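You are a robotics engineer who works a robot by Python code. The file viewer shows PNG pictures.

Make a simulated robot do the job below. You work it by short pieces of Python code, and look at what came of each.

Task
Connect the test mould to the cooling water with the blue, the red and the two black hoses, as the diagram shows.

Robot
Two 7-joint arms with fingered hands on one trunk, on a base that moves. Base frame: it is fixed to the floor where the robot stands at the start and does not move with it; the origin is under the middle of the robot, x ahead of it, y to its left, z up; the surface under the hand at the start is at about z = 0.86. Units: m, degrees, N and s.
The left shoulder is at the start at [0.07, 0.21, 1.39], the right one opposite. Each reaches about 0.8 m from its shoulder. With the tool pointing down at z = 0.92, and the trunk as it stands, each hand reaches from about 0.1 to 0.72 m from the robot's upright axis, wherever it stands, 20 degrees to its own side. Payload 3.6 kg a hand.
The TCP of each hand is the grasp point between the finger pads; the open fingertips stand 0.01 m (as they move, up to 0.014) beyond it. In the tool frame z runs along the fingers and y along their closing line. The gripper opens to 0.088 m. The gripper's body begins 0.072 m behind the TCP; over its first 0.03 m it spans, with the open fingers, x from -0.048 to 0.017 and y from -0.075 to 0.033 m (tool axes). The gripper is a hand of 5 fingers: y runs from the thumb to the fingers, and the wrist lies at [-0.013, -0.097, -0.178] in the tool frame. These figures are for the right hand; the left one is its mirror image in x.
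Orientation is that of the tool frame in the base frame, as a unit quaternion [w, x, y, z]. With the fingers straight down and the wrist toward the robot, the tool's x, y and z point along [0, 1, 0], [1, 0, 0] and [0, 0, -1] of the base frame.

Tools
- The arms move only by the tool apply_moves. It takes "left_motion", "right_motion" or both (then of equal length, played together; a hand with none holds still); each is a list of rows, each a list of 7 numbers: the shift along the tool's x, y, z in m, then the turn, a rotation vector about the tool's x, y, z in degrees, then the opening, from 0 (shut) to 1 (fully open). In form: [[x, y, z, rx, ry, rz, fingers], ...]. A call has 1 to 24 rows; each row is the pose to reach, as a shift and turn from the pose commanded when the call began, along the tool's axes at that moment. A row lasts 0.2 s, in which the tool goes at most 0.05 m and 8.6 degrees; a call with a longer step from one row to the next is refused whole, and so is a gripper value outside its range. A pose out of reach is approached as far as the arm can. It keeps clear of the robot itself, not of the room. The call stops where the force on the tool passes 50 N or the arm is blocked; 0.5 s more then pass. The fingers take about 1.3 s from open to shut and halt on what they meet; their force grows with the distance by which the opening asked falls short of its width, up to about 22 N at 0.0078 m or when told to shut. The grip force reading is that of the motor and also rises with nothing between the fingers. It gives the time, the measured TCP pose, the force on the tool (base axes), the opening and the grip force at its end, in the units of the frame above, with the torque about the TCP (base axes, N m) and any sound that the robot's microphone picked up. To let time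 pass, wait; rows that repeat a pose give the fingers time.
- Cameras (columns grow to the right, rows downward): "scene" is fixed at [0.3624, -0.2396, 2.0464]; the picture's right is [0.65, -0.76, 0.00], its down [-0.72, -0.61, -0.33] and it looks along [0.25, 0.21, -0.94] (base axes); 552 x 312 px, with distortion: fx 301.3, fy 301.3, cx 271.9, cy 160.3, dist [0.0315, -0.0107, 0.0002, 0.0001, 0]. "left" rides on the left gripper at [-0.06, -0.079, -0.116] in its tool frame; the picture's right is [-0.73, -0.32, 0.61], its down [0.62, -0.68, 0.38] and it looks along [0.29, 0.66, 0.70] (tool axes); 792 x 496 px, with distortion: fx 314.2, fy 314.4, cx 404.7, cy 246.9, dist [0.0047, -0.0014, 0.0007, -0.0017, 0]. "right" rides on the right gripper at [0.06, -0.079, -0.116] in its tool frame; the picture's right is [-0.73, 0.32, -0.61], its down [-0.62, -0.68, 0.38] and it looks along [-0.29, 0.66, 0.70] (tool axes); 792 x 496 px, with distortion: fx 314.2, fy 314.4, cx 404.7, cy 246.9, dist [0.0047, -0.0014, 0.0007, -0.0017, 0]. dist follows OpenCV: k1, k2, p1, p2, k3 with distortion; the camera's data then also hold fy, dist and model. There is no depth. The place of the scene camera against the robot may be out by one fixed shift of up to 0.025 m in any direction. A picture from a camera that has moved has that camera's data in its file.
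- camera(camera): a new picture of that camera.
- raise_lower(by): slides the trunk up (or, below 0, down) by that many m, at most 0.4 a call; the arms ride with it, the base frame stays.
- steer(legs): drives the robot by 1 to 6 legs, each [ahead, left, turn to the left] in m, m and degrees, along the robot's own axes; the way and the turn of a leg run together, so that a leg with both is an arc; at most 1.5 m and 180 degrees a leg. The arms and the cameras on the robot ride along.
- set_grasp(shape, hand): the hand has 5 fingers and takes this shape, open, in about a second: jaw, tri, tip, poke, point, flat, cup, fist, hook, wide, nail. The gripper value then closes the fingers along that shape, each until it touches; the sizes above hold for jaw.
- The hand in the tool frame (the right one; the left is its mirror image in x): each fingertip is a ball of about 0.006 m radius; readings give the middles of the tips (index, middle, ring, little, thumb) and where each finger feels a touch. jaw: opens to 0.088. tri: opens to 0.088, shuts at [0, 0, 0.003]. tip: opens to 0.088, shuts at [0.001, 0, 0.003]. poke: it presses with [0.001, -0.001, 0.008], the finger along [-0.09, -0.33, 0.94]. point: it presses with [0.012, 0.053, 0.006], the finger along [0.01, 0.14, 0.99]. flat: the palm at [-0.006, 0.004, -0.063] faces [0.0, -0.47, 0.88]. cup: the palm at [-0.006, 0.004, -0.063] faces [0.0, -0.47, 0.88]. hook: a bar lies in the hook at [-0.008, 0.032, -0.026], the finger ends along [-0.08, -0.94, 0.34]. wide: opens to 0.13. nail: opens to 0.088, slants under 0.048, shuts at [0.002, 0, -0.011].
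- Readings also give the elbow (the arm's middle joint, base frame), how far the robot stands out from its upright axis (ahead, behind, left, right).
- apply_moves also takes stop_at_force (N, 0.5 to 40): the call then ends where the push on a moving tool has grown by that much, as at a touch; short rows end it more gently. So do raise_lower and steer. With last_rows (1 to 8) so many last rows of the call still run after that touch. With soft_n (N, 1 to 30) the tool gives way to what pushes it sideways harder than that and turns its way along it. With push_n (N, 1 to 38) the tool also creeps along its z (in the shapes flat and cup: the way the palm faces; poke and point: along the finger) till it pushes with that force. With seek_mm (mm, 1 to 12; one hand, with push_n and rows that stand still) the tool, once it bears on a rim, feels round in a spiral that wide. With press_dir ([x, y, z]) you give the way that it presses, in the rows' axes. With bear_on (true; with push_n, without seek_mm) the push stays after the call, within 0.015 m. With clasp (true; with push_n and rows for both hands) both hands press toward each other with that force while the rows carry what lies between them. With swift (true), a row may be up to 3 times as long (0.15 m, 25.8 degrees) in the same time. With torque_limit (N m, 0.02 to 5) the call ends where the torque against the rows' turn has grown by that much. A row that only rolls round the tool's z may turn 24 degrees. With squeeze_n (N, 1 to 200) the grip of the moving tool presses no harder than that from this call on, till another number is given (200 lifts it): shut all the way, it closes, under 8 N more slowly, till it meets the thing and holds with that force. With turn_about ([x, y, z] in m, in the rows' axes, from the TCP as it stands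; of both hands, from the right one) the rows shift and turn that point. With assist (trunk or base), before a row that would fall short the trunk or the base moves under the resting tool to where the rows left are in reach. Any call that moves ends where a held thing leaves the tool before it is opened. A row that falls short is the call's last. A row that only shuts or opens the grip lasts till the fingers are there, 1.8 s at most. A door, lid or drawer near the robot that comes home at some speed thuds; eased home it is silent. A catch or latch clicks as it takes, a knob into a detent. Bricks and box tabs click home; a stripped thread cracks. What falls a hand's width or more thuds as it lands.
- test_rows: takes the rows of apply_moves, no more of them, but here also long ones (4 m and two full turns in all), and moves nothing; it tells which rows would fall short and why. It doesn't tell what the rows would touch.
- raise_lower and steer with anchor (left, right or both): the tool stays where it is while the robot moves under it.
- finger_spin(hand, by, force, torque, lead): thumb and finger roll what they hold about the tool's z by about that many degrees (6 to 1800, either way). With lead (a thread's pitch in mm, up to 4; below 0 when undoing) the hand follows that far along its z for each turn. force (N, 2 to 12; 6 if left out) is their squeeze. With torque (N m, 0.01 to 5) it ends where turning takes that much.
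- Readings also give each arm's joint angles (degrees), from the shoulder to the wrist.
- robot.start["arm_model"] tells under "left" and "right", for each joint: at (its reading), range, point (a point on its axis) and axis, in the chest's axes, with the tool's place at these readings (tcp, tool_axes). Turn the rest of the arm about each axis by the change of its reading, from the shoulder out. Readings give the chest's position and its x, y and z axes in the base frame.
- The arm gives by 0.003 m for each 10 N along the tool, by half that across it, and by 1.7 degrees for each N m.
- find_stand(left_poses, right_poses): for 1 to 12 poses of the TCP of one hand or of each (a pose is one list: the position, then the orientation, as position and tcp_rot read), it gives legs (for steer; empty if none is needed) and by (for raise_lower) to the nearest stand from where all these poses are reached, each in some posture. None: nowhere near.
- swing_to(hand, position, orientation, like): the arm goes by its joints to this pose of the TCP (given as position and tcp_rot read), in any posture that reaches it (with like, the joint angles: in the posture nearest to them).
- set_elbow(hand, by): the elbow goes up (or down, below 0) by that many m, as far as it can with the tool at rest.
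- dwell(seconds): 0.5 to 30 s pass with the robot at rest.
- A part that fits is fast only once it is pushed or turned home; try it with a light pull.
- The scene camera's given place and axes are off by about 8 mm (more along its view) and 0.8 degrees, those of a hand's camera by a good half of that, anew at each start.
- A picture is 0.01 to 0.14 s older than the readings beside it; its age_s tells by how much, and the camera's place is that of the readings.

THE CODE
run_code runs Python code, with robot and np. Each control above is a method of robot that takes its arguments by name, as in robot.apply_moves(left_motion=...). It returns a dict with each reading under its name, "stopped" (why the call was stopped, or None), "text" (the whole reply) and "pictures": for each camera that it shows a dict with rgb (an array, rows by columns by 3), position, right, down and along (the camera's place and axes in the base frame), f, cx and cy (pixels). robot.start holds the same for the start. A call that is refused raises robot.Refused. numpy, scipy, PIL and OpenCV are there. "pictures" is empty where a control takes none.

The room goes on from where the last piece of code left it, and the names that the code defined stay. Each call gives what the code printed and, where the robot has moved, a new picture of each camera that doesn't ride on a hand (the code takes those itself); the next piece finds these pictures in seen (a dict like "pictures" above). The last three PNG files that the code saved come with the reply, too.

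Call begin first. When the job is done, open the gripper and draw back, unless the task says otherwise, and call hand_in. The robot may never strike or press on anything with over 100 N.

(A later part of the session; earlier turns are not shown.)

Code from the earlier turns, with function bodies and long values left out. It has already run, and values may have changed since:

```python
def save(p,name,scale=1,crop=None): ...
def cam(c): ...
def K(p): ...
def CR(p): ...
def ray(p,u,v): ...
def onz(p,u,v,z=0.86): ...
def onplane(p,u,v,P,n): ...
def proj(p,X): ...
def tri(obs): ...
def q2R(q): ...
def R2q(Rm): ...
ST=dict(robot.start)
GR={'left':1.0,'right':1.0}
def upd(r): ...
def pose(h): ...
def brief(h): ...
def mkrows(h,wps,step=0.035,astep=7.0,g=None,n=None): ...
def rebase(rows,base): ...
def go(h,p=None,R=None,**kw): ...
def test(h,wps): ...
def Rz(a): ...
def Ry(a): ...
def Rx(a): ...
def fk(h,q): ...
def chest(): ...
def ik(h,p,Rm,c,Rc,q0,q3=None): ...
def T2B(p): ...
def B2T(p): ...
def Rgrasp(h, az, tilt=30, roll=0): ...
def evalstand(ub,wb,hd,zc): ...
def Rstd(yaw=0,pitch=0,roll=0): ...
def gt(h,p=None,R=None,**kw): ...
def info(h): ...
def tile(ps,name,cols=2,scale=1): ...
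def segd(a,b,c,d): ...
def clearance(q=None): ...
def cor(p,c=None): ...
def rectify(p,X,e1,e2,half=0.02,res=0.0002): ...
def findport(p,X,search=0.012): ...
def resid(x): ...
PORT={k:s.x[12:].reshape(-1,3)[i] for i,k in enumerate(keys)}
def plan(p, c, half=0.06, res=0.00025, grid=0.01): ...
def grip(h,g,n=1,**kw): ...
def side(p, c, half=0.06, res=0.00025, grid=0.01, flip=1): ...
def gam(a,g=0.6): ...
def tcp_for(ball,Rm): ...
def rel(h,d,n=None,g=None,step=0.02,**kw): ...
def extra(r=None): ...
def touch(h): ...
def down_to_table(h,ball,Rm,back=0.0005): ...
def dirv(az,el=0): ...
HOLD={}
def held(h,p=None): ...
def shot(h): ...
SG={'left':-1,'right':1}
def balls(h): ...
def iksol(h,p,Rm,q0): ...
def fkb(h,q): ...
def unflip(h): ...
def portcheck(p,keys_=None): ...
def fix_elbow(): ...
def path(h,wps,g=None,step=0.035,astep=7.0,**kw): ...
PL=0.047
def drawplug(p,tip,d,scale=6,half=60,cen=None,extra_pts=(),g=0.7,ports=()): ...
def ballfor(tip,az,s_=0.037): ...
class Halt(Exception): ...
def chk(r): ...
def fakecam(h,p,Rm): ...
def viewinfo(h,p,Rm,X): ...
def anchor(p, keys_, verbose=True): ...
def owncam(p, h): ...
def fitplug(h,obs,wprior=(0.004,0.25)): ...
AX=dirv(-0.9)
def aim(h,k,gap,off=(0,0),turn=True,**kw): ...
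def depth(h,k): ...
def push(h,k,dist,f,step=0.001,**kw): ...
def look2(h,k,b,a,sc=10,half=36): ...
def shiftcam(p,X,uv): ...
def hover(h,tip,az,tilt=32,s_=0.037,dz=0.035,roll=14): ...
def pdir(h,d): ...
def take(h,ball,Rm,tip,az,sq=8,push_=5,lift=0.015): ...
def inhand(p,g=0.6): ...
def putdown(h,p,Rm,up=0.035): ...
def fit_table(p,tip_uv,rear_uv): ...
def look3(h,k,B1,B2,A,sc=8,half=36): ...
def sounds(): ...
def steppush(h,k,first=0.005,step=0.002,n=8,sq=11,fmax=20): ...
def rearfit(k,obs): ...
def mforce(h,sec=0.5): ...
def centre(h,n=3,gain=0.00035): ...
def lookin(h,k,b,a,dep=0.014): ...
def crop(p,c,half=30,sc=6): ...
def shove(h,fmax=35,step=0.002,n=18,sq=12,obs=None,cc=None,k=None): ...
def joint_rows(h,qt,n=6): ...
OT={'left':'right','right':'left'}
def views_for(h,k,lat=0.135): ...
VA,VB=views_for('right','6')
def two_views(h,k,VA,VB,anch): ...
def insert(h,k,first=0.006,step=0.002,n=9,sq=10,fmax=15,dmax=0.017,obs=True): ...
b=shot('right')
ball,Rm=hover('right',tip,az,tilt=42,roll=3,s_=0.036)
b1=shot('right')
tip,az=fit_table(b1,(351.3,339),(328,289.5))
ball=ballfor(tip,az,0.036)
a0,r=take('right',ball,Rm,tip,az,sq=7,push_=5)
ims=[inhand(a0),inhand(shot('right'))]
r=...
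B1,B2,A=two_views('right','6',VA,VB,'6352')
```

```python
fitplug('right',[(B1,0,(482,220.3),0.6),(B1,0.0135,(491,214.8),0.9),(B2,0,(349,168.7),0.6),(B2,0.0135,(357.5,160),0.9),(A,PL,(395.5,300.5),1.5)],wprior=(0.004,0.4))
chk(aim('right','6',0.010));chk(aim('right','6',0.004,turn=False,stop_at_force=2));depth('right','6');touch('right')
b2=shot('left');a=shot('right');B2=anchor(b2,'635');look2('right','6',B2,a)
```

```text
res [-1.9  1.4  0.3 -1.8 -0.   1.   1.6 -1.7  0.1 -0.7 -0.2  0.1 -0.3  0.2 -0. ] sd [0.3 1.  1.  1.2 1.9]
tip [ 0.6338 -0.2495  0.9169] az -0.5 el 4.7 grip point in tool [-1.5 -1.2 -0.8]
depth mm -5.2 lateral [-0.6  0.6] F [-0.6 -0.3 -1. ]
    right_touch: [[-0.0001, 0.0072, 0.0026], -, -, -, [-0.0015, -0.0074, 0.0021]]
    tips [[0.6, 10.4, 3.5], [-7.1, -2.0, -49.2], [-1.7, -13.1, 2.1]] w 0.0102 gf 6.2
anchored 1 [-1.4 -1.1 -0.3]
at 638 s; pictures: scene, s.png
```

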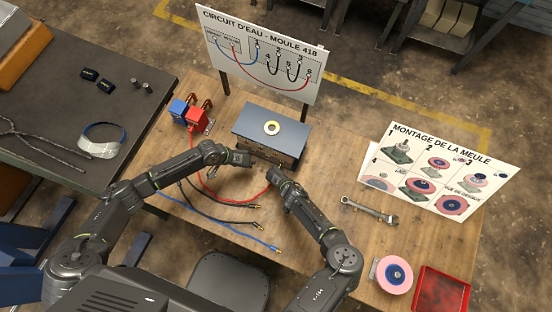

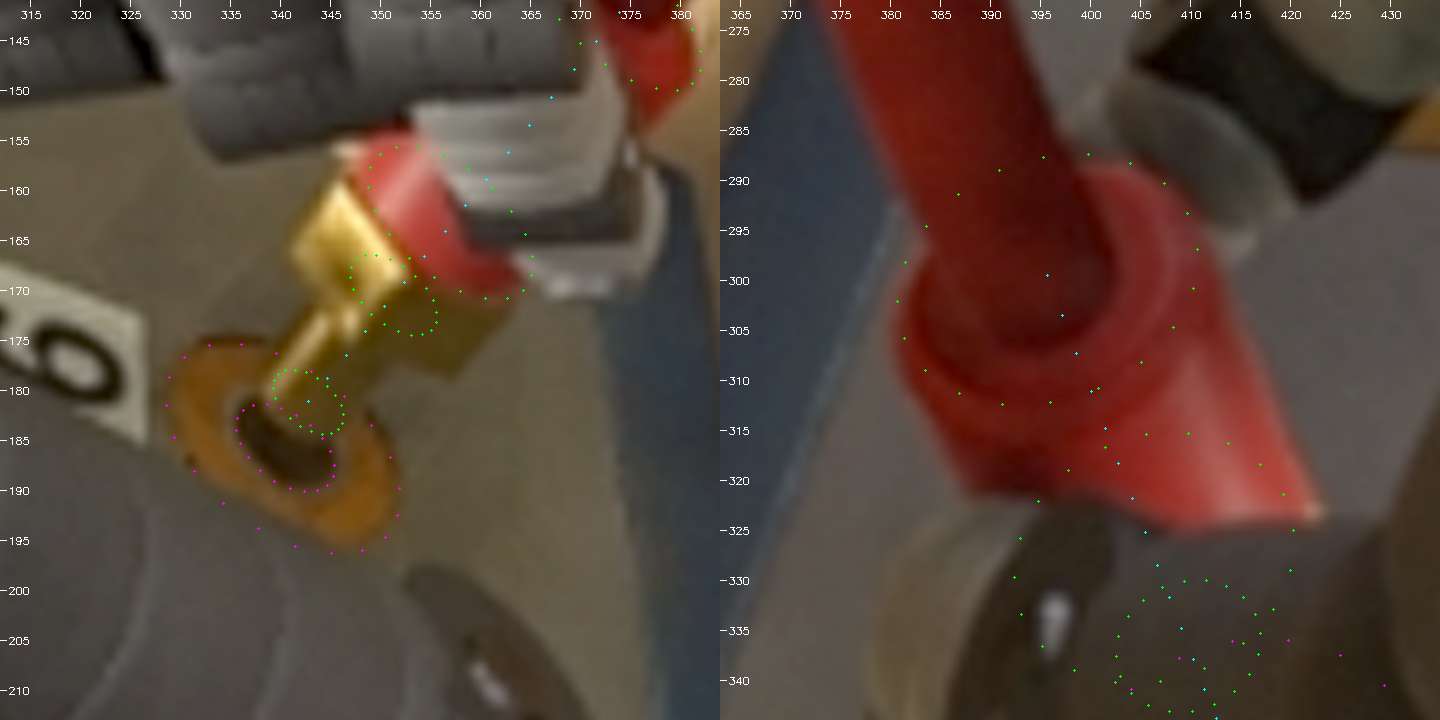

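```python
rel('right',[0,0.0008,-0.0013],n=1)
r,ims=insert('right','6',first=0.007,sq=18,fmax=19,dmax=0.021,n=12)
if ims: tile(ims,'l.png',6)
b2=shot('left');a=shot('right');look2('right','6',b2,a)
```

```text
depth mm 1.9 lateral [0.5 0.1] F [-0.1  0.  -0.2]
depth mm 4.3 lateral [-0.7 -0.3] F [-2.6 -0.6 -0.4]
     w 0.0106 gf 11.6 []
depth mm 5.7 lateral [ 0.6 -0.2] F [-4.5 -0.2 -0.4]
     w 0.0088 gf 17.7 []
depth mm 6.2 lateral [ 0.7 -0.1] F [-5.2 -0.5  0. ]
     w 0.0088 gf 17.5 []
depth mm 9.3 lateral [-0.2  0.7] F [-5.8  0.4  0.1]
     w 0.0088 gf 18.0 []
depth mm 10.1 lateral [0.4 1.2] F [-6.4 -0.1 -1. ]
     w 0.0088 gf 17.8 []
depth mm 11.7 lateral [-0.5  1.1] F [-9.3 -0.  -1.8]
     w 0.0089 gf 18.3 []
depth mm 11.4 lateral [ 0.5 -0.2] F [-9.5  0.4 -0.8]
     w 0.009 gf 18.0 []
depth mm 13.3 lateral [ 1.2 -0.4] F [-15.   -0.3  -1. ]
     w 0.0095 gf 18.5 []
depth mm 13.6 lateral [ 1.6 -0.6] F [-15.8   0.3  -1.1]
     w 0.0096 gf 18.2 []
depth mm 18.0 lateral [0.3 1.1] F [-12.3  -0.3  -1.5]
     w 0.0095 gf 17.7 ['heard: snap']
at 647 s; pictures: scene, l.png, s.png
```

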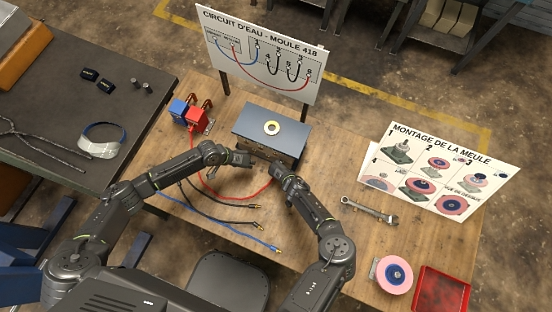

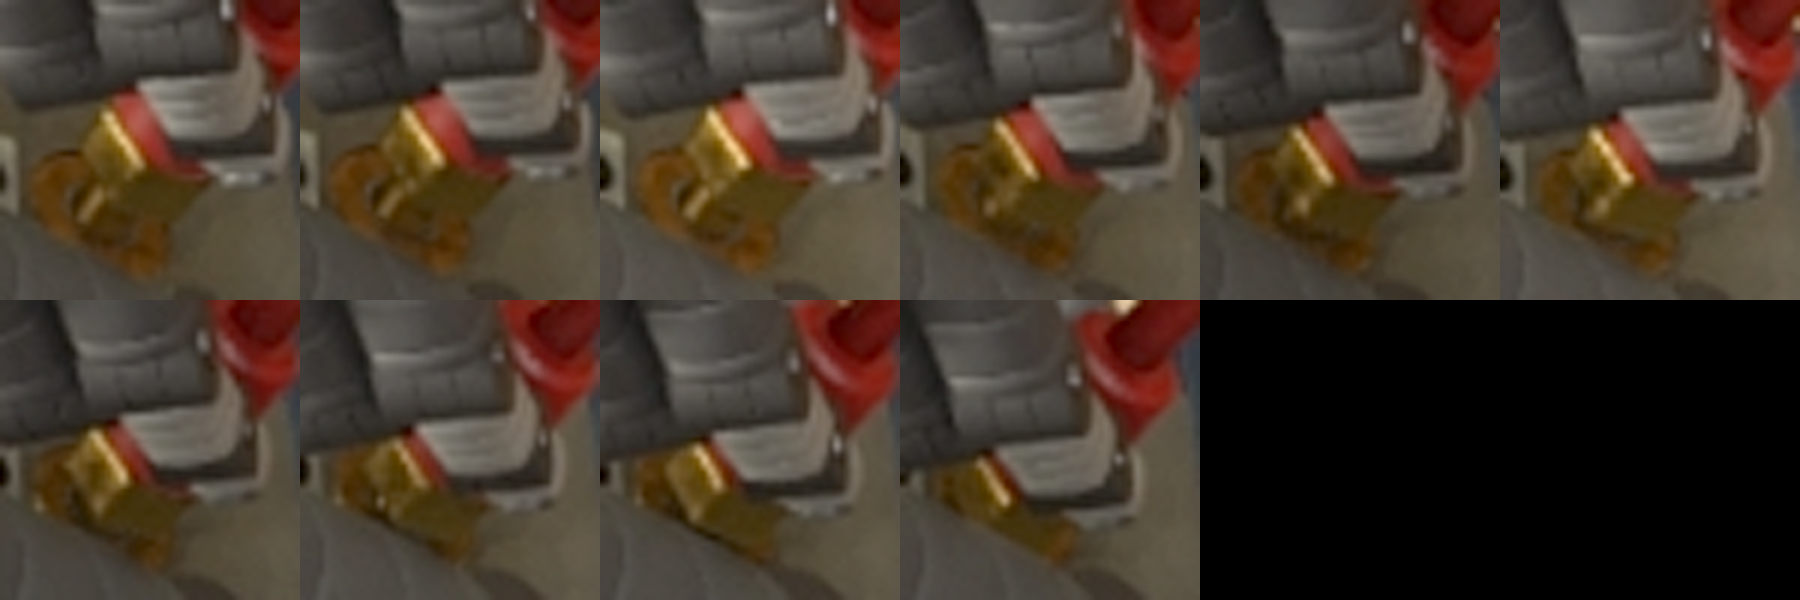

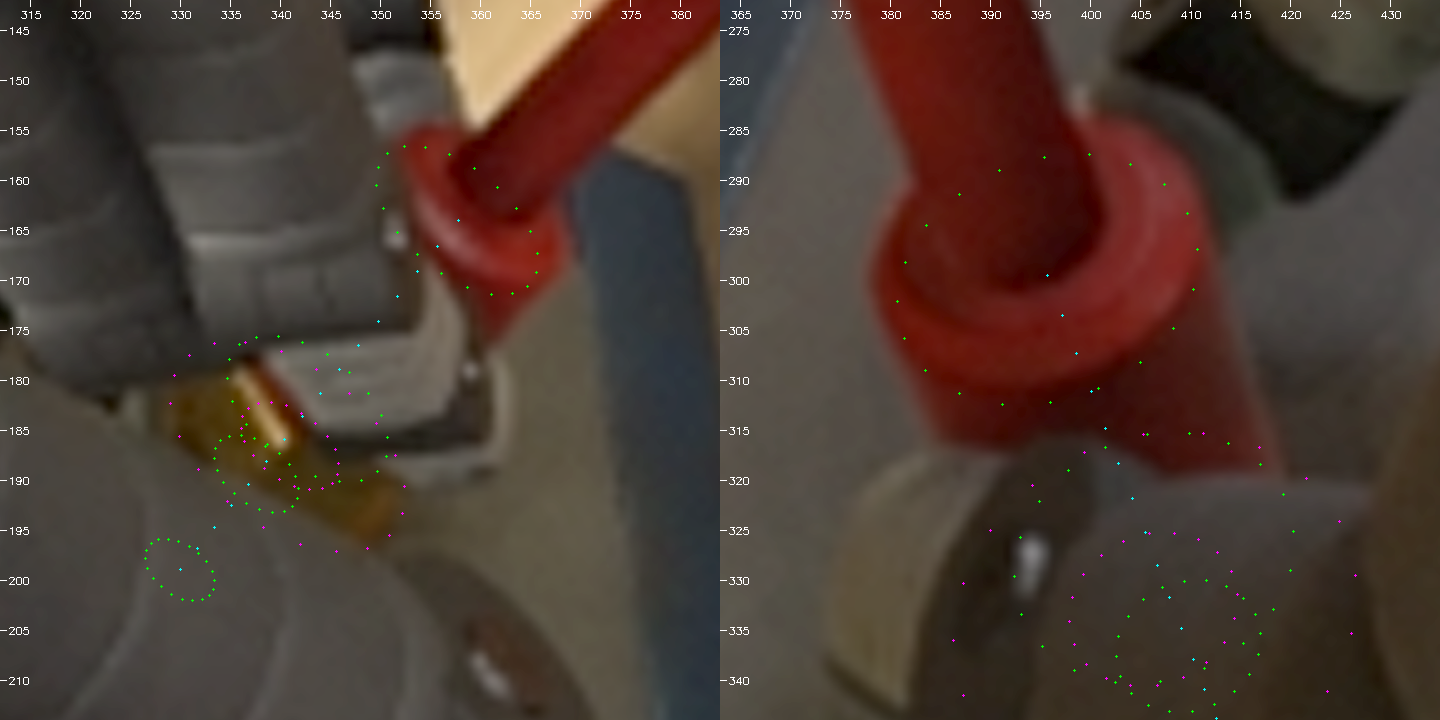

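```python
def finish(h,k,pull=7.0):
    r=rel(h,AX*0.0015,n=1);depth(h,k)
    rel(h,-AX*0.007,n=2);depth(h,k)
    for i in range(7):
        r=rel(h,-AX*0.002,n=1);F=B2T(ST[h+'_force'])
        if F[0]>pull or r['stopped'] or sounds(): break
    print('pull:',end=' ');depth(h,k);print(sounds())
    for i in range(8):
        r=rel(h,AX*0.0025,n=1);F=B2T(ST[h+'_force'])
        if F[0]<-4 or r['stopped']: break
    depth(h,k);print(sounds())
    rel(h,-AX*0.002,n=1)
    grip(h,0.32);rel(h,[-0.012,0,0.04])
finish('right','6')
a=shot('right')
chk(gt('left',[VA[0][0]-0.005,VA[0][1],1.05],VA[1]))
chk(gt('right',[0.56,-0.36,1.0],Rgrasp('right',-20,30)))
chk(gt('left',[0.63,-0.17,1.07],Rgrasp('left',-10,5)))
b=shot('left');P=B2T(PORT['6'])
tile([gam(plan(x,P-AX*0.015,0.035,0.0001,0.005)) for x in (a,b)],'s.png');save(b,'l.png',1.5)
```

```text
depth mm 18.2 lateral [0.3 0.7] F [-14.8   0.9   0.3]
depth mm 15.3 lateral [0.7 0. ] F [-5.6  1.2 -1.4]
pull: depth mm 13.7 lateral [-1.1 -1.6] F [ 8.1 -1.3 -2.4]
[]
depth mm 17.5 lateral [ 2.9 -1. ] F [-7.9 -0.6 -2.5]
[]
left T [ 0.5858 -0.1153  1.0507] elb [0.3  0.15 1.18] F [ 0.  -0.2  0.5] w 0.0272 gf 0.0 j [44, 30, -48, 94, 60, -65, -37]
right T [ 0.5586 -0.3619  1.0011] elb [ 0.29 -0.64  1.28] F [ 0.2 -0.2 -0.1] w 0.0298 gf 0.0 j [68, 54, -101, 107, 32, -28, 5]
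left T [ 0.6312 -0.1719  1.0704] elb [0.38 0.06 1.25] F [-0.4 -0.6  0.1] w 0.0272 gf 0.1 j [65, 13, -59, 53, 89, -76, -73]
at 662 s; pictures: scene, s.png, l.png
```

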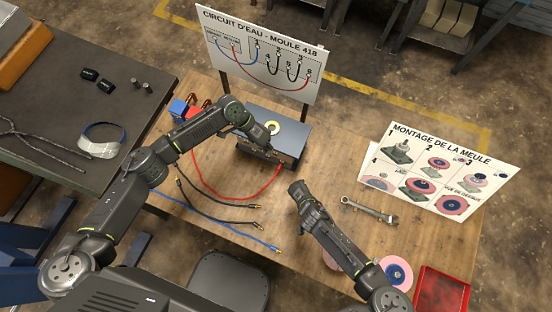

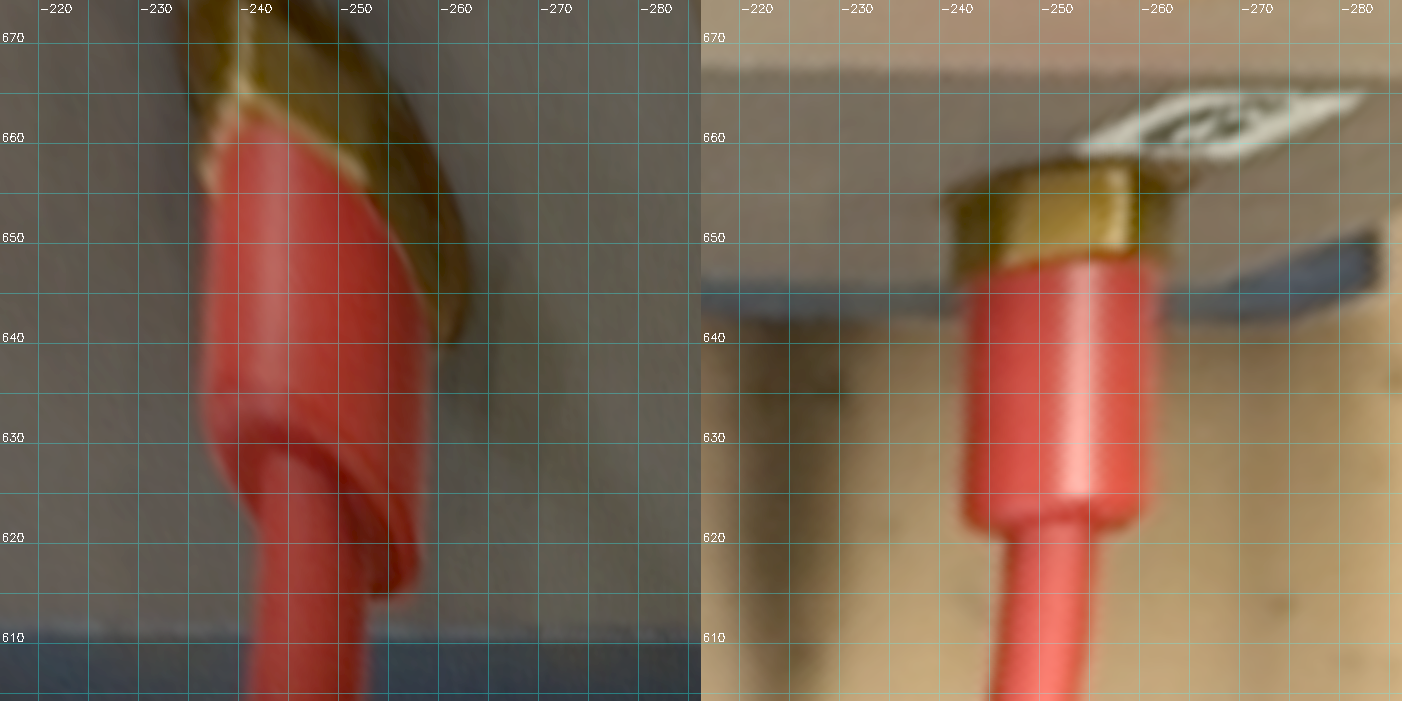

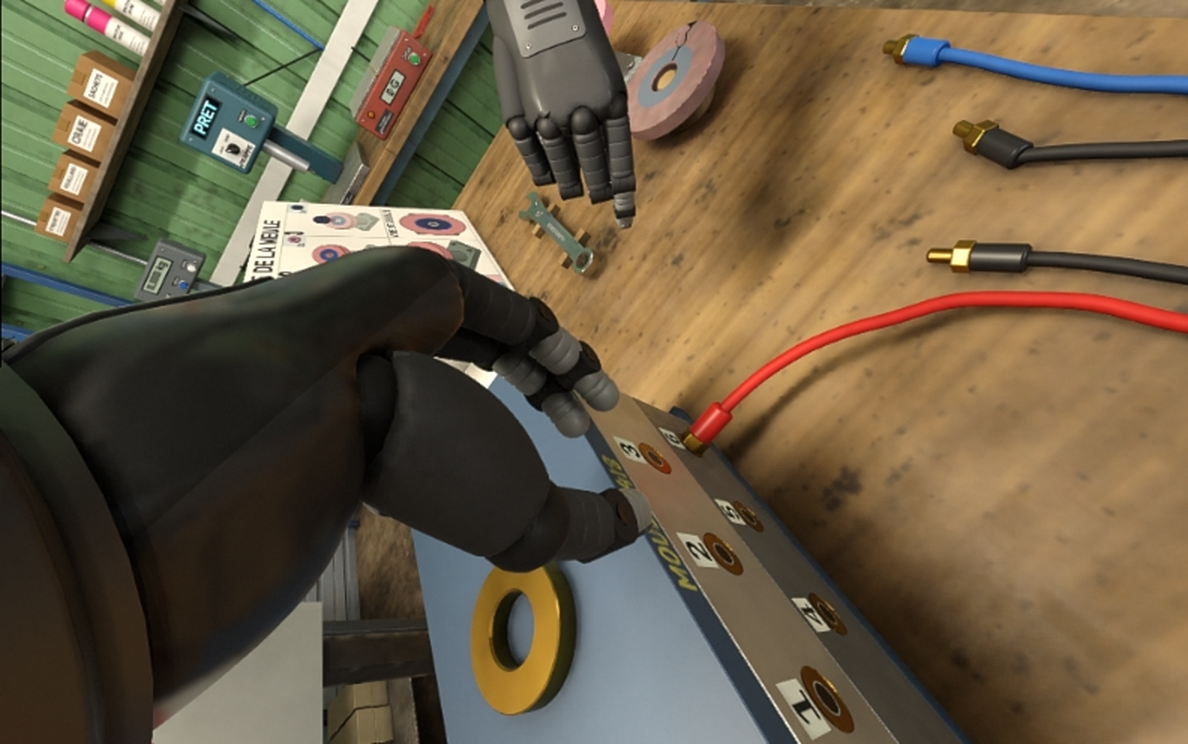

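```python
chk(gt('left',[0.58,-0.05,1.05],Rgrasp('left',20,25)))
upd(robot.set_grasp(shape='tip',hand='left'));grip('left',0.32)
chk(gt('left',[0.52,0.08,0.97],Rgrasp('left',55,30)));print(clearance())
a=shot('left');save(a,'l.png',1.5);save(plan(a,[0.48,0.13,0.869],0.08,0.0002),'s.png')
```

```text
left T [ 0.5802 -0.0501  1.0505] elb [0.27 0.22 1.22] F [-0.6 -0.5  0.5] w 0.0272 gf 0.0 j [46, 47, -59, 105, 54, -50, -27]
left T [0.5201 0.0809 0.9688] elb [0.17 0.26 1.19] F [-0.3 -0.4 -0.3] w 0.0274 gf 0.0 j [20, 57, -50, 113, 11, -51, 17]
0.1319716500747716
at 670 s; pictures: scene, l.png, s.png
```

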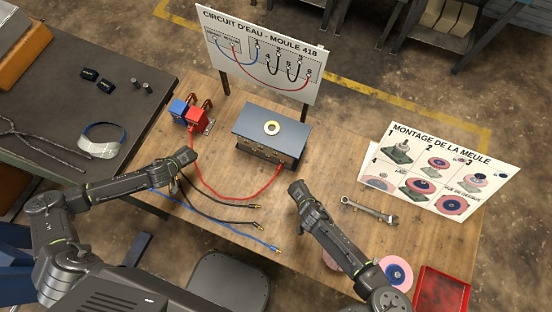

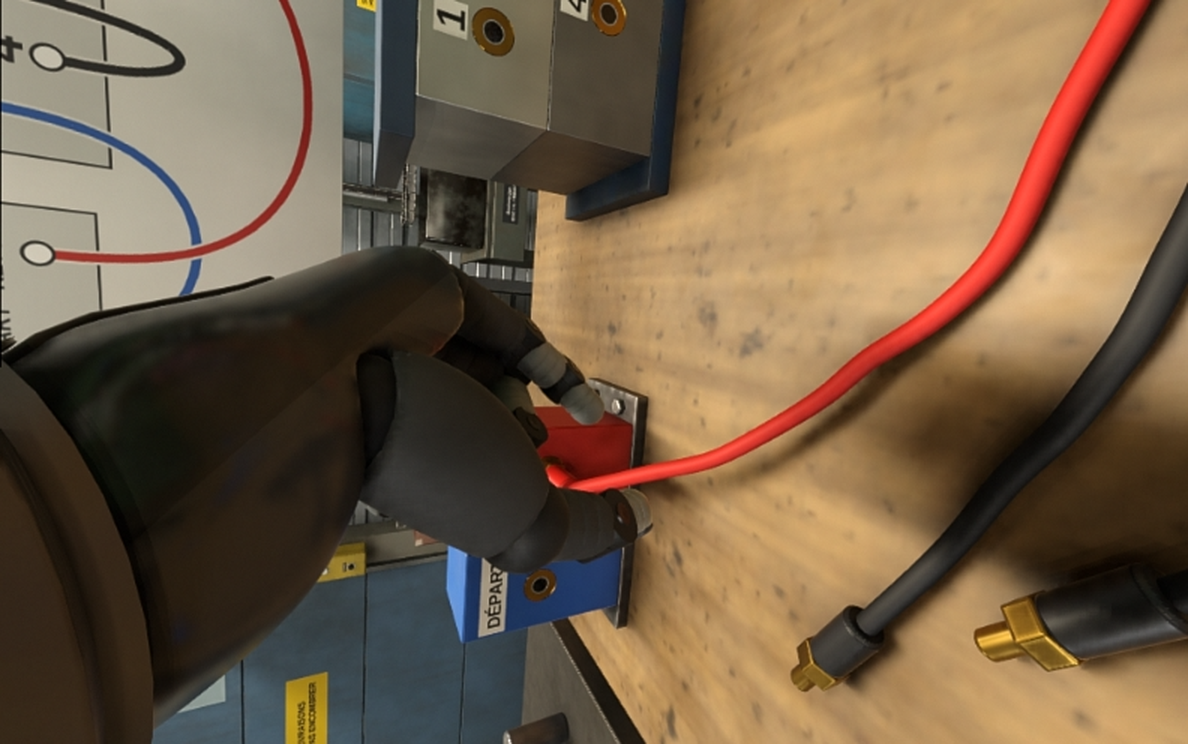

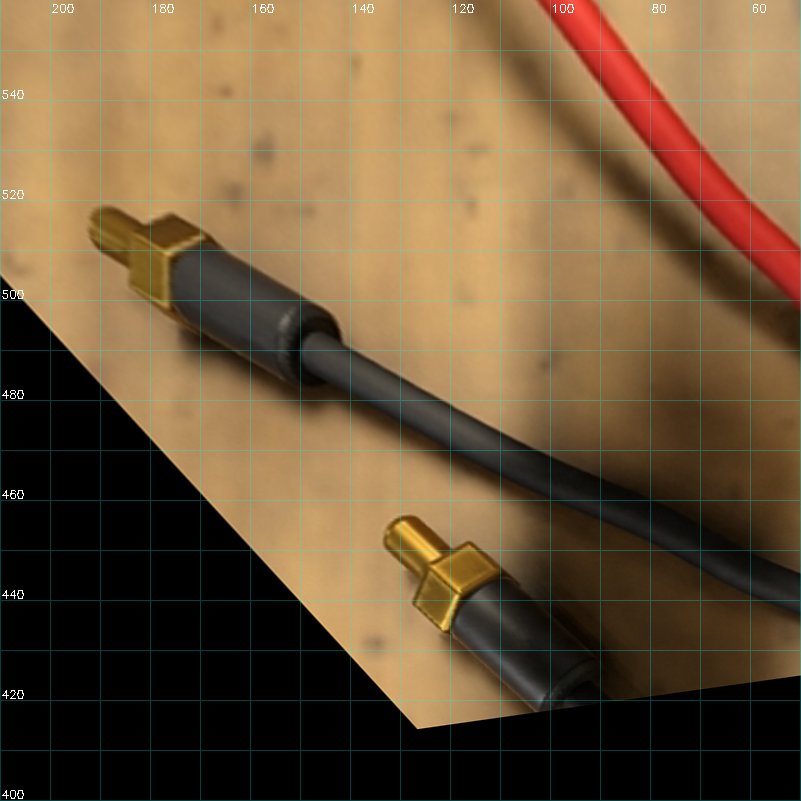

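```python
def hover(h,tip,az,tilt=40,s_=0.036,dz=0.035,roll=2):
    Rm=Rgrasp(h,az,tilt,SG[h]*roll);ball=ballfor(tip,az,s_)
    if GR[h]!=0.32: grip(h,0.32)
    chk(gt(h,tcp_for(ball,Rm)+[0,0,dz],Rm));return ball,Rm
tip=np.array([0.5145,0.189,0.869]);az=59
ball,Rm=hover('left',tip,az);print(clearance())
a1=shot('left')
tile([drawplug(a,tip,dirv(az)),drawplug(a1,tip,dirv(az))],'s.png')
```

```text
left T [0.4944 0.1558 0.9074] elb [0.13 0.26 1.18] F [-0.2  0.2  0.2] w 0.0274 gf 0.1 j [4, 57, -44, 103, -16, -42, 32]
0.15532387821411928
at 672 s; pictures: scene, s.png
```

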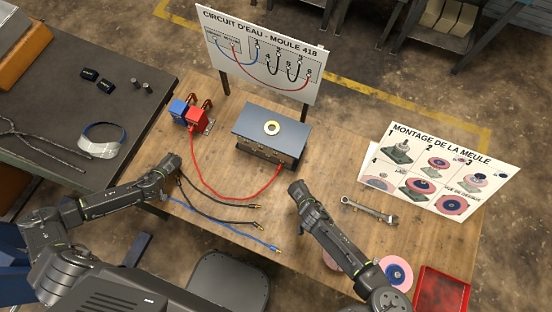

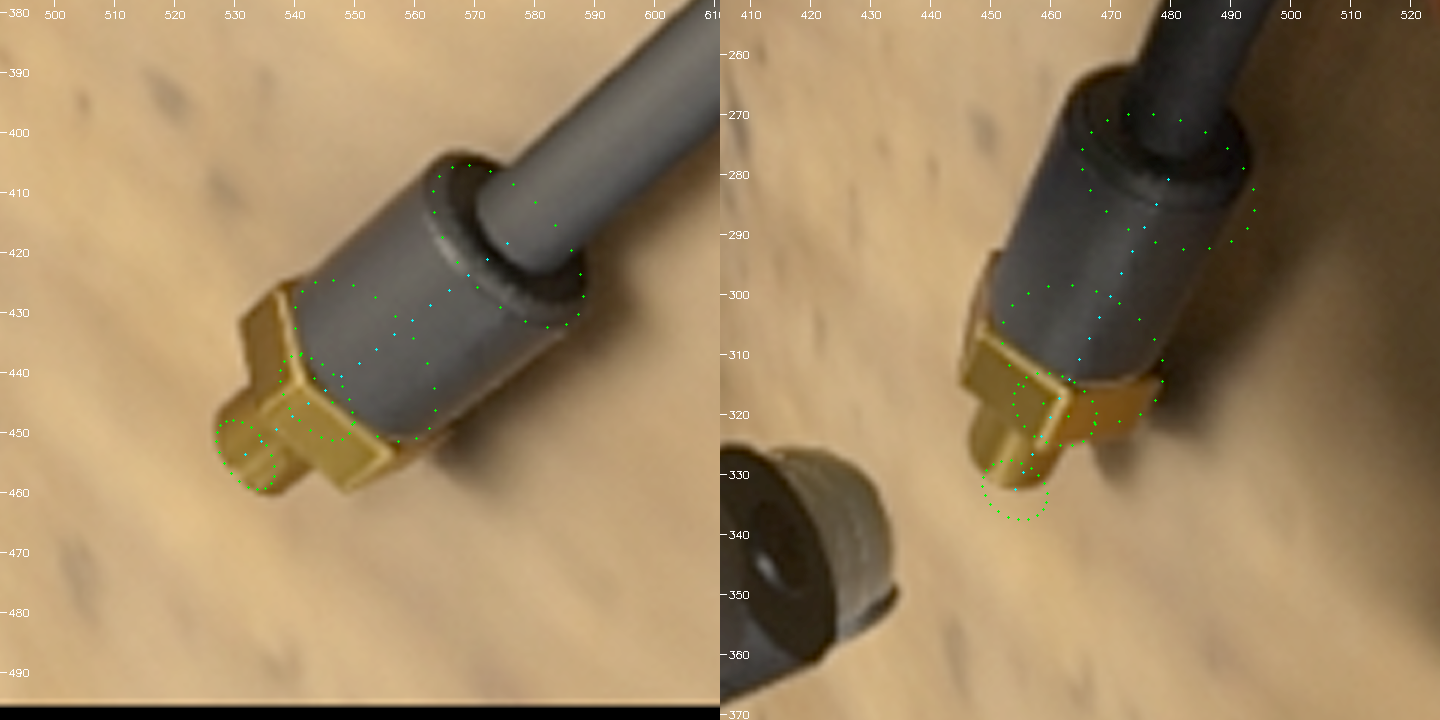

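```python
def take2(h,a1,tip_uv,rear_uv,tilt=40,roll=2,s_=0.036,sq=10,push_=5):
    tip,az=fit_table(owncam(a1,h),tip_uv,rear_uv);print(tip,round(az,1))
    Rm=Rgrasp(h,az,tilt,SG[h]*roll);tg=tcp_for(ballfor(tip,az,s_),Rm)
    chk(go(h,T2B(tg+[0,0,0.008]),Rm,step=0.015,stop_at_force=4))
    r=rel(h,[0,0,-0.014],step=0.002,stop_at_force=2.0)
    grip(h,0.2,squeeze_n=7)
    grip(h,0.2,n=6,push_n=push_,press_dir=pdir(h,[0,0,-1]),bear_on=True)
    grip(h,0.0,n=2,squeeze_n=7,push_n=push_,press_dir=pdir(h,[0,0,-1]));touch(h);balls(h)
    p,Rl=pose(h);d=Rl.T@T2B(dirv(az));HOLD[h]=(np.array([0,-0.001,0.003])+d*s_,d)
    a0=shot(h)
    chk(rel(h,[0,0,0.02],step=0.005));grip(h,0.0,squeeze_n=sq+3);touch(h)
    return a0
a0=take2('left',a1,(452.8,326.8),(478,273.5))
ims=[inhand(a0),inhand(shot('left'))]
chk(gt('left',[0.50,0.13,0.96],Rgrasp('left',45,40,-2),step=0.02));ims.append(inhand(shot('left')))
chk(gt('left',[0.55,0.0,0.965],Rgrasp('left',15,40,-2),step=0.02));ims.append(inhand(shot('left')));touch('left')
chk(gt('left',[0.585,-0.12,0.95],Rgrasp('left',0,40,-2),step=0.02));ims.append(inhand(shot('left')));touch('left')
tile(ims,'s.png',3);save(shot('left'),'l.png')
```

```text
len 0.0474
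[0.5162 0.1873 0.869 ] 59.2
STOPPED stopped in row 7 (left hand): the force on the tool changed by as much as was asked; the commanded pose now lies on the row's line, as far along as the tool got
    left_touch: [[-0.0006, 0.0079, 0.0035], -, -, -, [-0.0004, -0.0128, 0.005]]
    tips [[-0.4, 11.3, 3.1], [7.0, -3.0, -47.8], [1.0, -12.1, 2.3]] w 0.0153 gf 6.9
balls [[0.5077, 0.1502, 0.8655], [0.4803, 0.1351, 0.9087], [0.4879, 0.1627, 0.8662]]
    left_touch: [[-0.0012, 0.008, 0.0019], -, -, -, [0.0, -0.0087, 0.0024]]
    tips [[-1.2, 11.7, 3.9], [6.8, -1.9, -49.1], [-1.3, -12.4, 1.8]] w 0.0142 gf 13.2
left T [0.5001 0.1294 0.9593] elb [0.14 0.29 1.22] F [ 0.4  0.2 -0.2] w 0.0134 gf 5.7 j [9, 66, -47, 112, -6, -35, 22]
left T [ 0.5503 -0.0015  0.9659] elb [0.22 0.26 1.22] F [0.9 0.2 0.1] w 0.012 gf 6.8 j [39, 57, -74, 104, 23, -20, -13]
    left_touch: [[0.001, 0.008, 0.0034], -, -, -, [-0.0001, -0.0084, 0.0018]]
    tips [[0.4, 10.4, 3.6], [6.8, -1.9, -49.1], [0.3, -13.2, 2.8]] w 0.012 gf 6.8
left T [ 0.5845 -0.1199  0.9492] elb [0.31 0.19 1.22] F [ 0.1  0.4 -0.3] w 0.012 gf 6.6 j [58, 39, -95, 89, 40, -13, -26]
    left_touch: [[-0.0003, 0.0079, 0.003], -, -, -, [0.0001, -0.0078, 0.0024]]
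    tips [[0.4, 10.4, 3.6], [6.8, -1.9, -49.1], [0.3, -13.2, 2.8]] w 0.012 gf 6.6
at 694 s; pictures: scene, s.png, l.png
```

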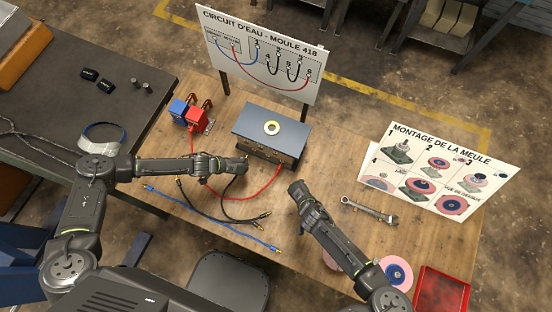

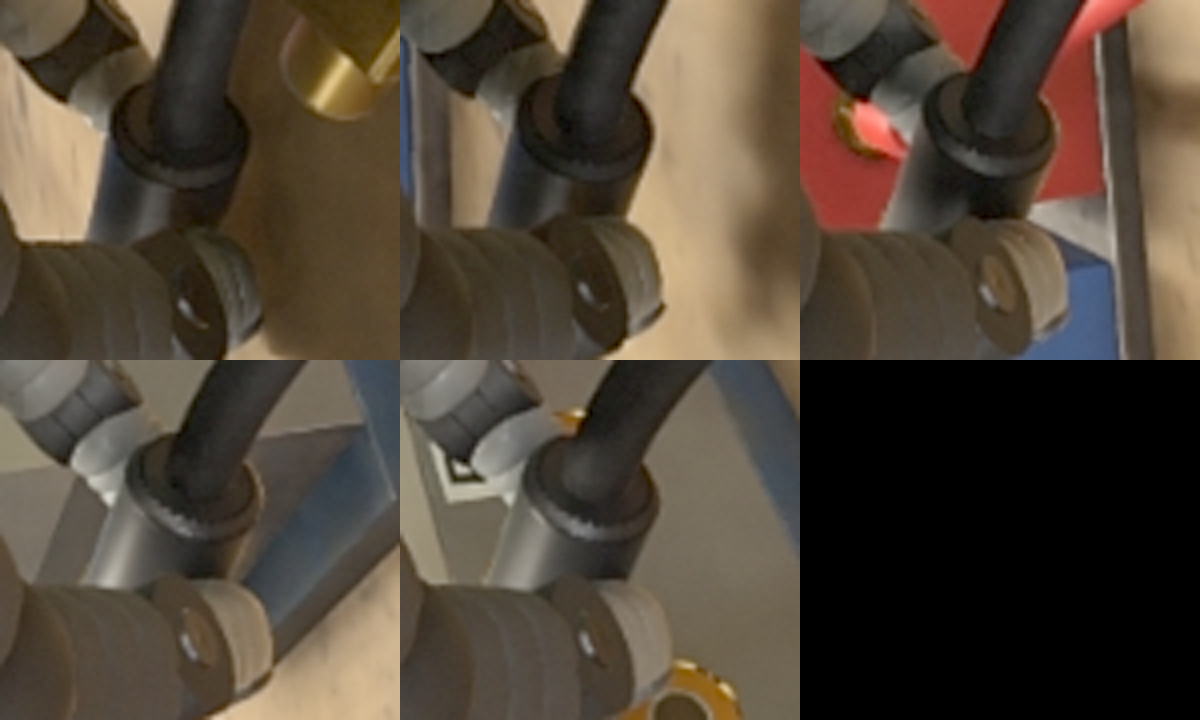

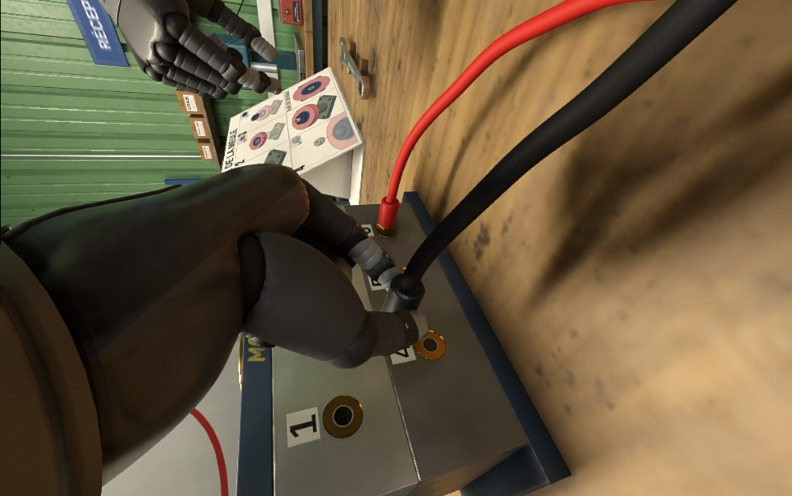

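```python
upd(robot.set_elbow(hand='left',by=-0.08));info('left')
VA,VB=views_for('left','5');VA=([0.59,-0.33,0.94],VA[1])
chk(gt('right',[0.58,-0.33,1.06],VB[1]));chk(gt('right',*VB))
chk(aim('left','5',0.02,step=0.02,astep=6));info('left');touch('left')
B1,B2,A=two_views('left','5',VA,VB,'5234')
tile([B1,B2],'l.png')
```

```text
left T [ 0.5838 -0.1203  0.949 ] elb [0.26 0.17 1.15] F [ 0.2  0.6 -0.5] w 0.0128 gf 5.9 j [34, 35, -60, 89, 56, -29, -64]
right T [ 0.5817 -0.3302  1.0613] elb [ 0.34 -0.61  1.35] F [-0.  -0.4  0.3] w 0.0298 gf 0.1 j [90, 46, -113, 96, 102, -29, -45]
right T [ 0.6092 -0.3152  1.0742] elb [ 0.35 -0.59  1.36] F [ 0.5 -0.7 -0.4] w 0.0298 gf 0.0 j [91, 41, -112, 89, 107, -31, -48]
left T [ 0.5981 -0.1907  0.9136] elb [0.28 0.1  1.13] F [-0.2  0.5 -0.2] w 0.0135 gf 5.9 j [36, 21, -62, 76, 51, -27, -64]
    left_touch: [[-0.0001, 0.0075, 0.0023], -, -, -, [-0.0007, -0.008, 0.0011]]
    tips [[-1.3, 11.4, 3.0], [6.8, -1.9, -49.1], [-0.9, -13.0, 1.7]] w 0.0135 gf 5.9
right T [ 0.5849 -0.3298  1.0503] elb [ 0.34 -0.6   1.36] F [-0.2 -0.2  0.7] w 0.0298 gf 0.1 j [92, 44, -118, 96, 96, -24, -33]
right T [ 0.5891 -0.3322  0.9379] elb [ 0.35 -0.57  1.29] F [-0.9 -0.8 -0.8] w 0.0298 gf 0.0 j [75, 38, -114, 80, 100, -17, -48]
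    left_touch: [[-0.0002, 0.0072, 0.0027], -, -, -, [0.0004, -0.0083, 0.0014]]
    tips [[-1.3, 11.4, 3.0], [6.8, -1.9, -49.1], [-0.9, -13.0, 1.7]] w 0.0136 gf 5.6
anchored 4 [-0.4  0.3 -0. ]
anchored 2 [ 0.2 -0.4 -0.5]
at 702 s; pictures: scene, s.png, l.png
```

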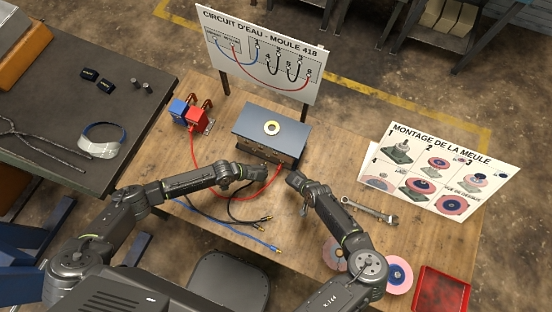

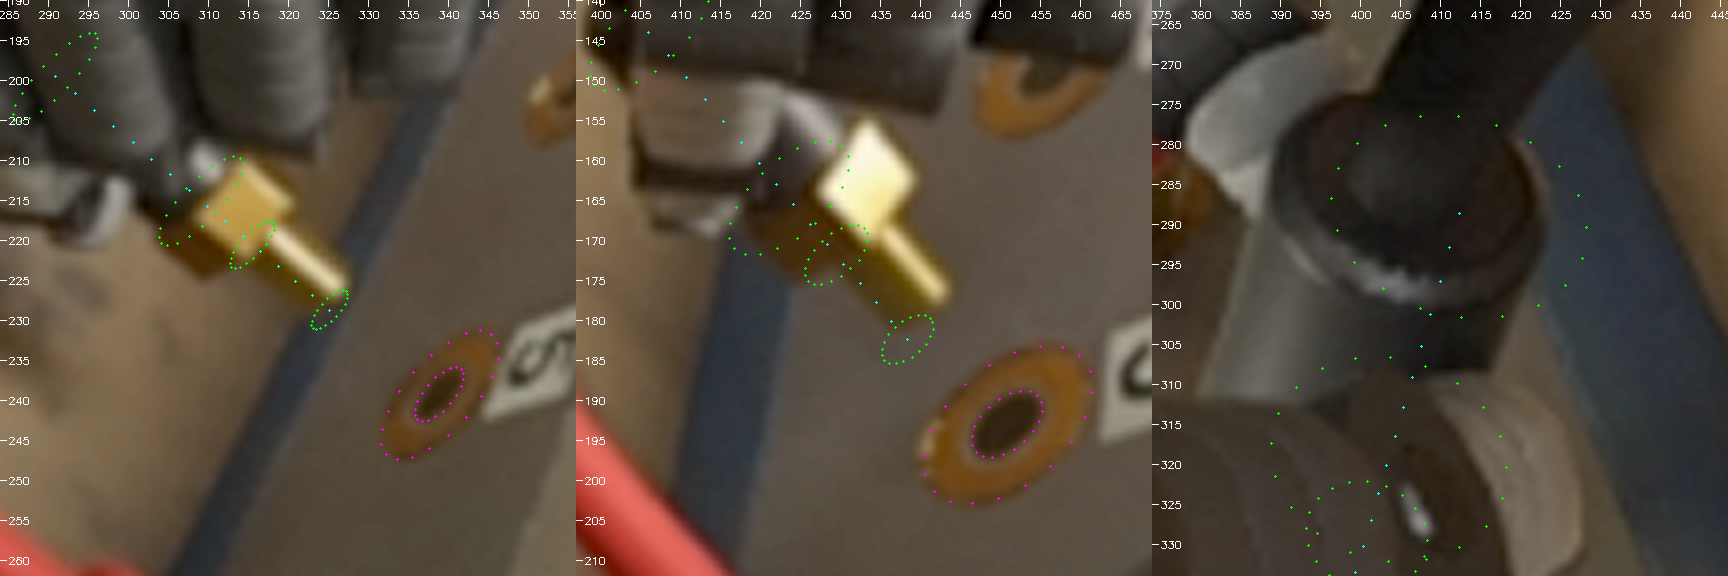

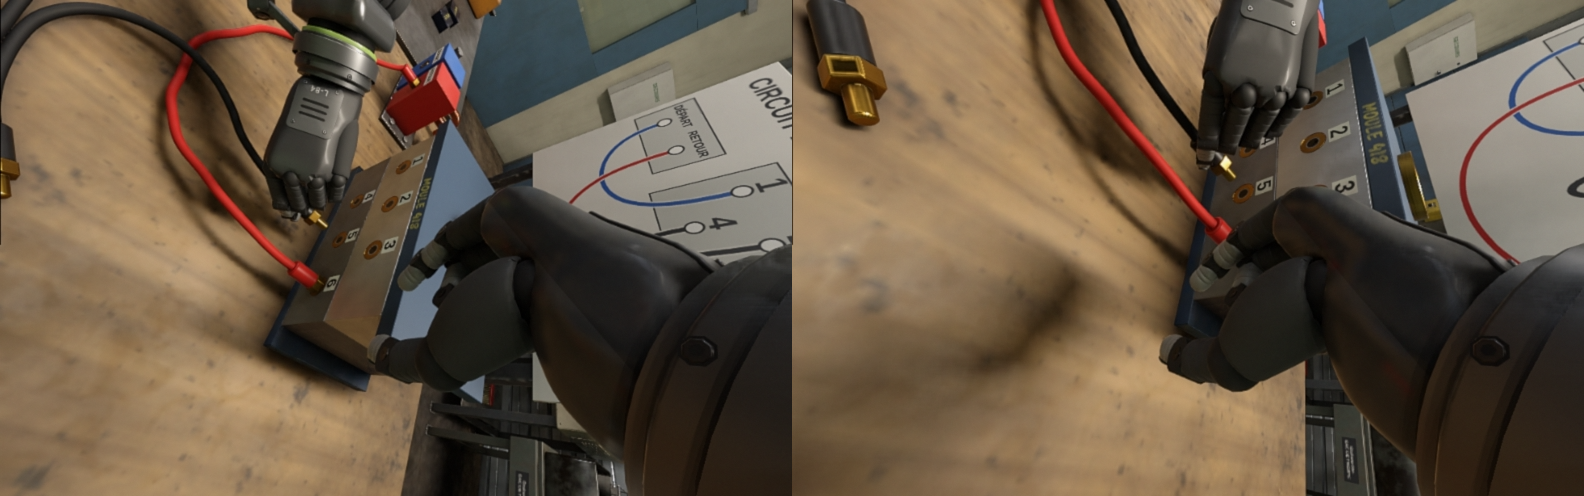

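```python
def fit_aim(h,k,t1,h1,t2,h2,rr,anch):
    fitplug(h,[(B1,0,t1,0.6),(B1,0.0135,h1,0.9),(B2,0,t2,0.6),(B2,0.0135,h2,0.9),(A,PL,rr,1.5)],wprior=(0.004,0.4))
    chk(aim(h,k,0.010));chk(aim(h,k,0.004,turn=False,stop_at_force=2));depth(h,k);touch(h)
    b2=shot(OT[h]);a=shot(h);look2(h,k,anchor(b2,anch),a)
fit_aim('left','5',(325.3,226.5),(316.5,219.5),(440.5,178.3),(432.3,169.5),(406,286.5),'24')
```

```text
res [ 1.  -0.2 -0.1 -1.1 -0.1  1.3 -0.6 -0.7  0.1 -0.4  0.1  0.1 -1.  -0.   0. ] sd [0.4 1.2 1.1 1.2 2.2]
tip [ 0.6353 -0.1919  0.9152] az 0.3 el -0.2 grip point in tool [-0.3 -0.7 -1.6]
depth mm -4.9 lateral [-0.7  2.1] F [ 0.2  0.4 -0.3]
    left_touch: [[0.0, 0.0072, 0.0027], -, -, -, [0.0002, -0.0081, 0.0016]]
    tips [[-1.3, 11.4, 3.0], [6.8, -1.9, -49.1], [-0.9, -13.0, 1.7]] w 0.0136 gf 6.1
anchored 1 [ 0.2 -0.4 -0.9]
at 705 s; pictures: scene, s.png
```

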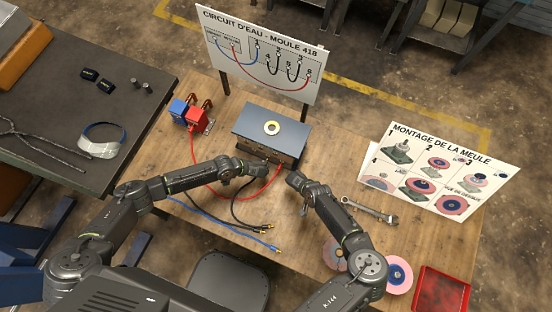

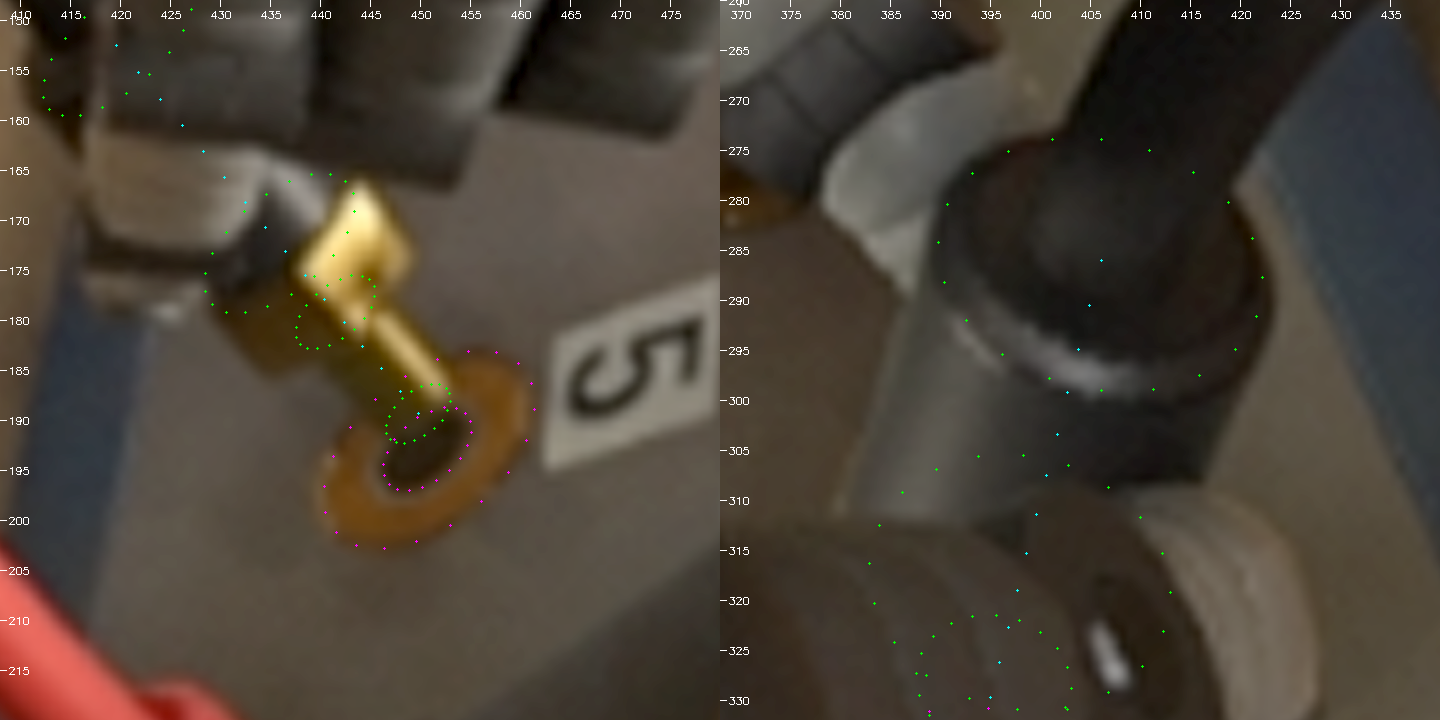

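```python
rel('left',[0,0.0005,-0.0022],n=1)
r,ims=insert('left','5',first=0.007,sq=18,fmax=19,dmax=0.022,n=13)
if ims: tile(ims,'l.png',6)
snapped=bool(sounds());print(snapped)
```

```text
depth mm 2.2 lateral [0.8 0. ] F [-1.   0.6 -1.3]
depth mm 3.7 lateral [2.3 0.5] F [-3.5  0.4 -1.5]
     w 0.0134 gf 17.2 []
depth mm 2.9 lateral [ 1.8 -1.4] F [-6.9 -0.1 -1.9]
     w 0.0114 gf 18.3 []
depth mm 3.1 lateral [ 0.5 -1.1] F [-10.2   0.4  -1.3]
     w 0.0115 gf 18.5 []
depth mm 4.4 lateral [ 1.2 -2. ] F [-12.8   1.4  -1.2]
     w 0.0115 gf 18.0 []
depth mm 6.5 lateral [ 1.2 -2.2] F [-13.5   0.7  -1.1]
     w 0.0115 gf 18.0 []
depth mm 14.8 lateral [ 2.3 -1.9] F [ 0.6 -0.7  0.4]
     w 0.0098 gf 18.5 []
depth mm 15.9 lateral [ 3.3 -1.4] F [-0.2 -0.1 -1. ]
     w 0.0065 gf 17.8 []
depth mm 18.6 lateral [ 2.  -1.8] F [-0.7  0.5  0.3]
     w 0.0061 gf 8.0 []
depth mm 19.8 lateral [ 3.4 -1.7] F [-4.9  0.3 -0.9]
     w 0.0047 gf 18.1 []
depth mm 20.1 lateral [ 2.7 -1.2] F [-8.2  0.1  0. ]
     w 0.0038 gf 18.2 []
depth mm 19.8 lateral [ 1.1 -1.1] F [-10.    0.8   0.2]
     w 0.0035 gf 17.7 []
depth mm 22.1 lateral [2.5 0.3] F [-13.4   0.8   1.4]
     w 0.0035 gf 18.0 []
False
at 716 s; pictures: scene, l.png
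```

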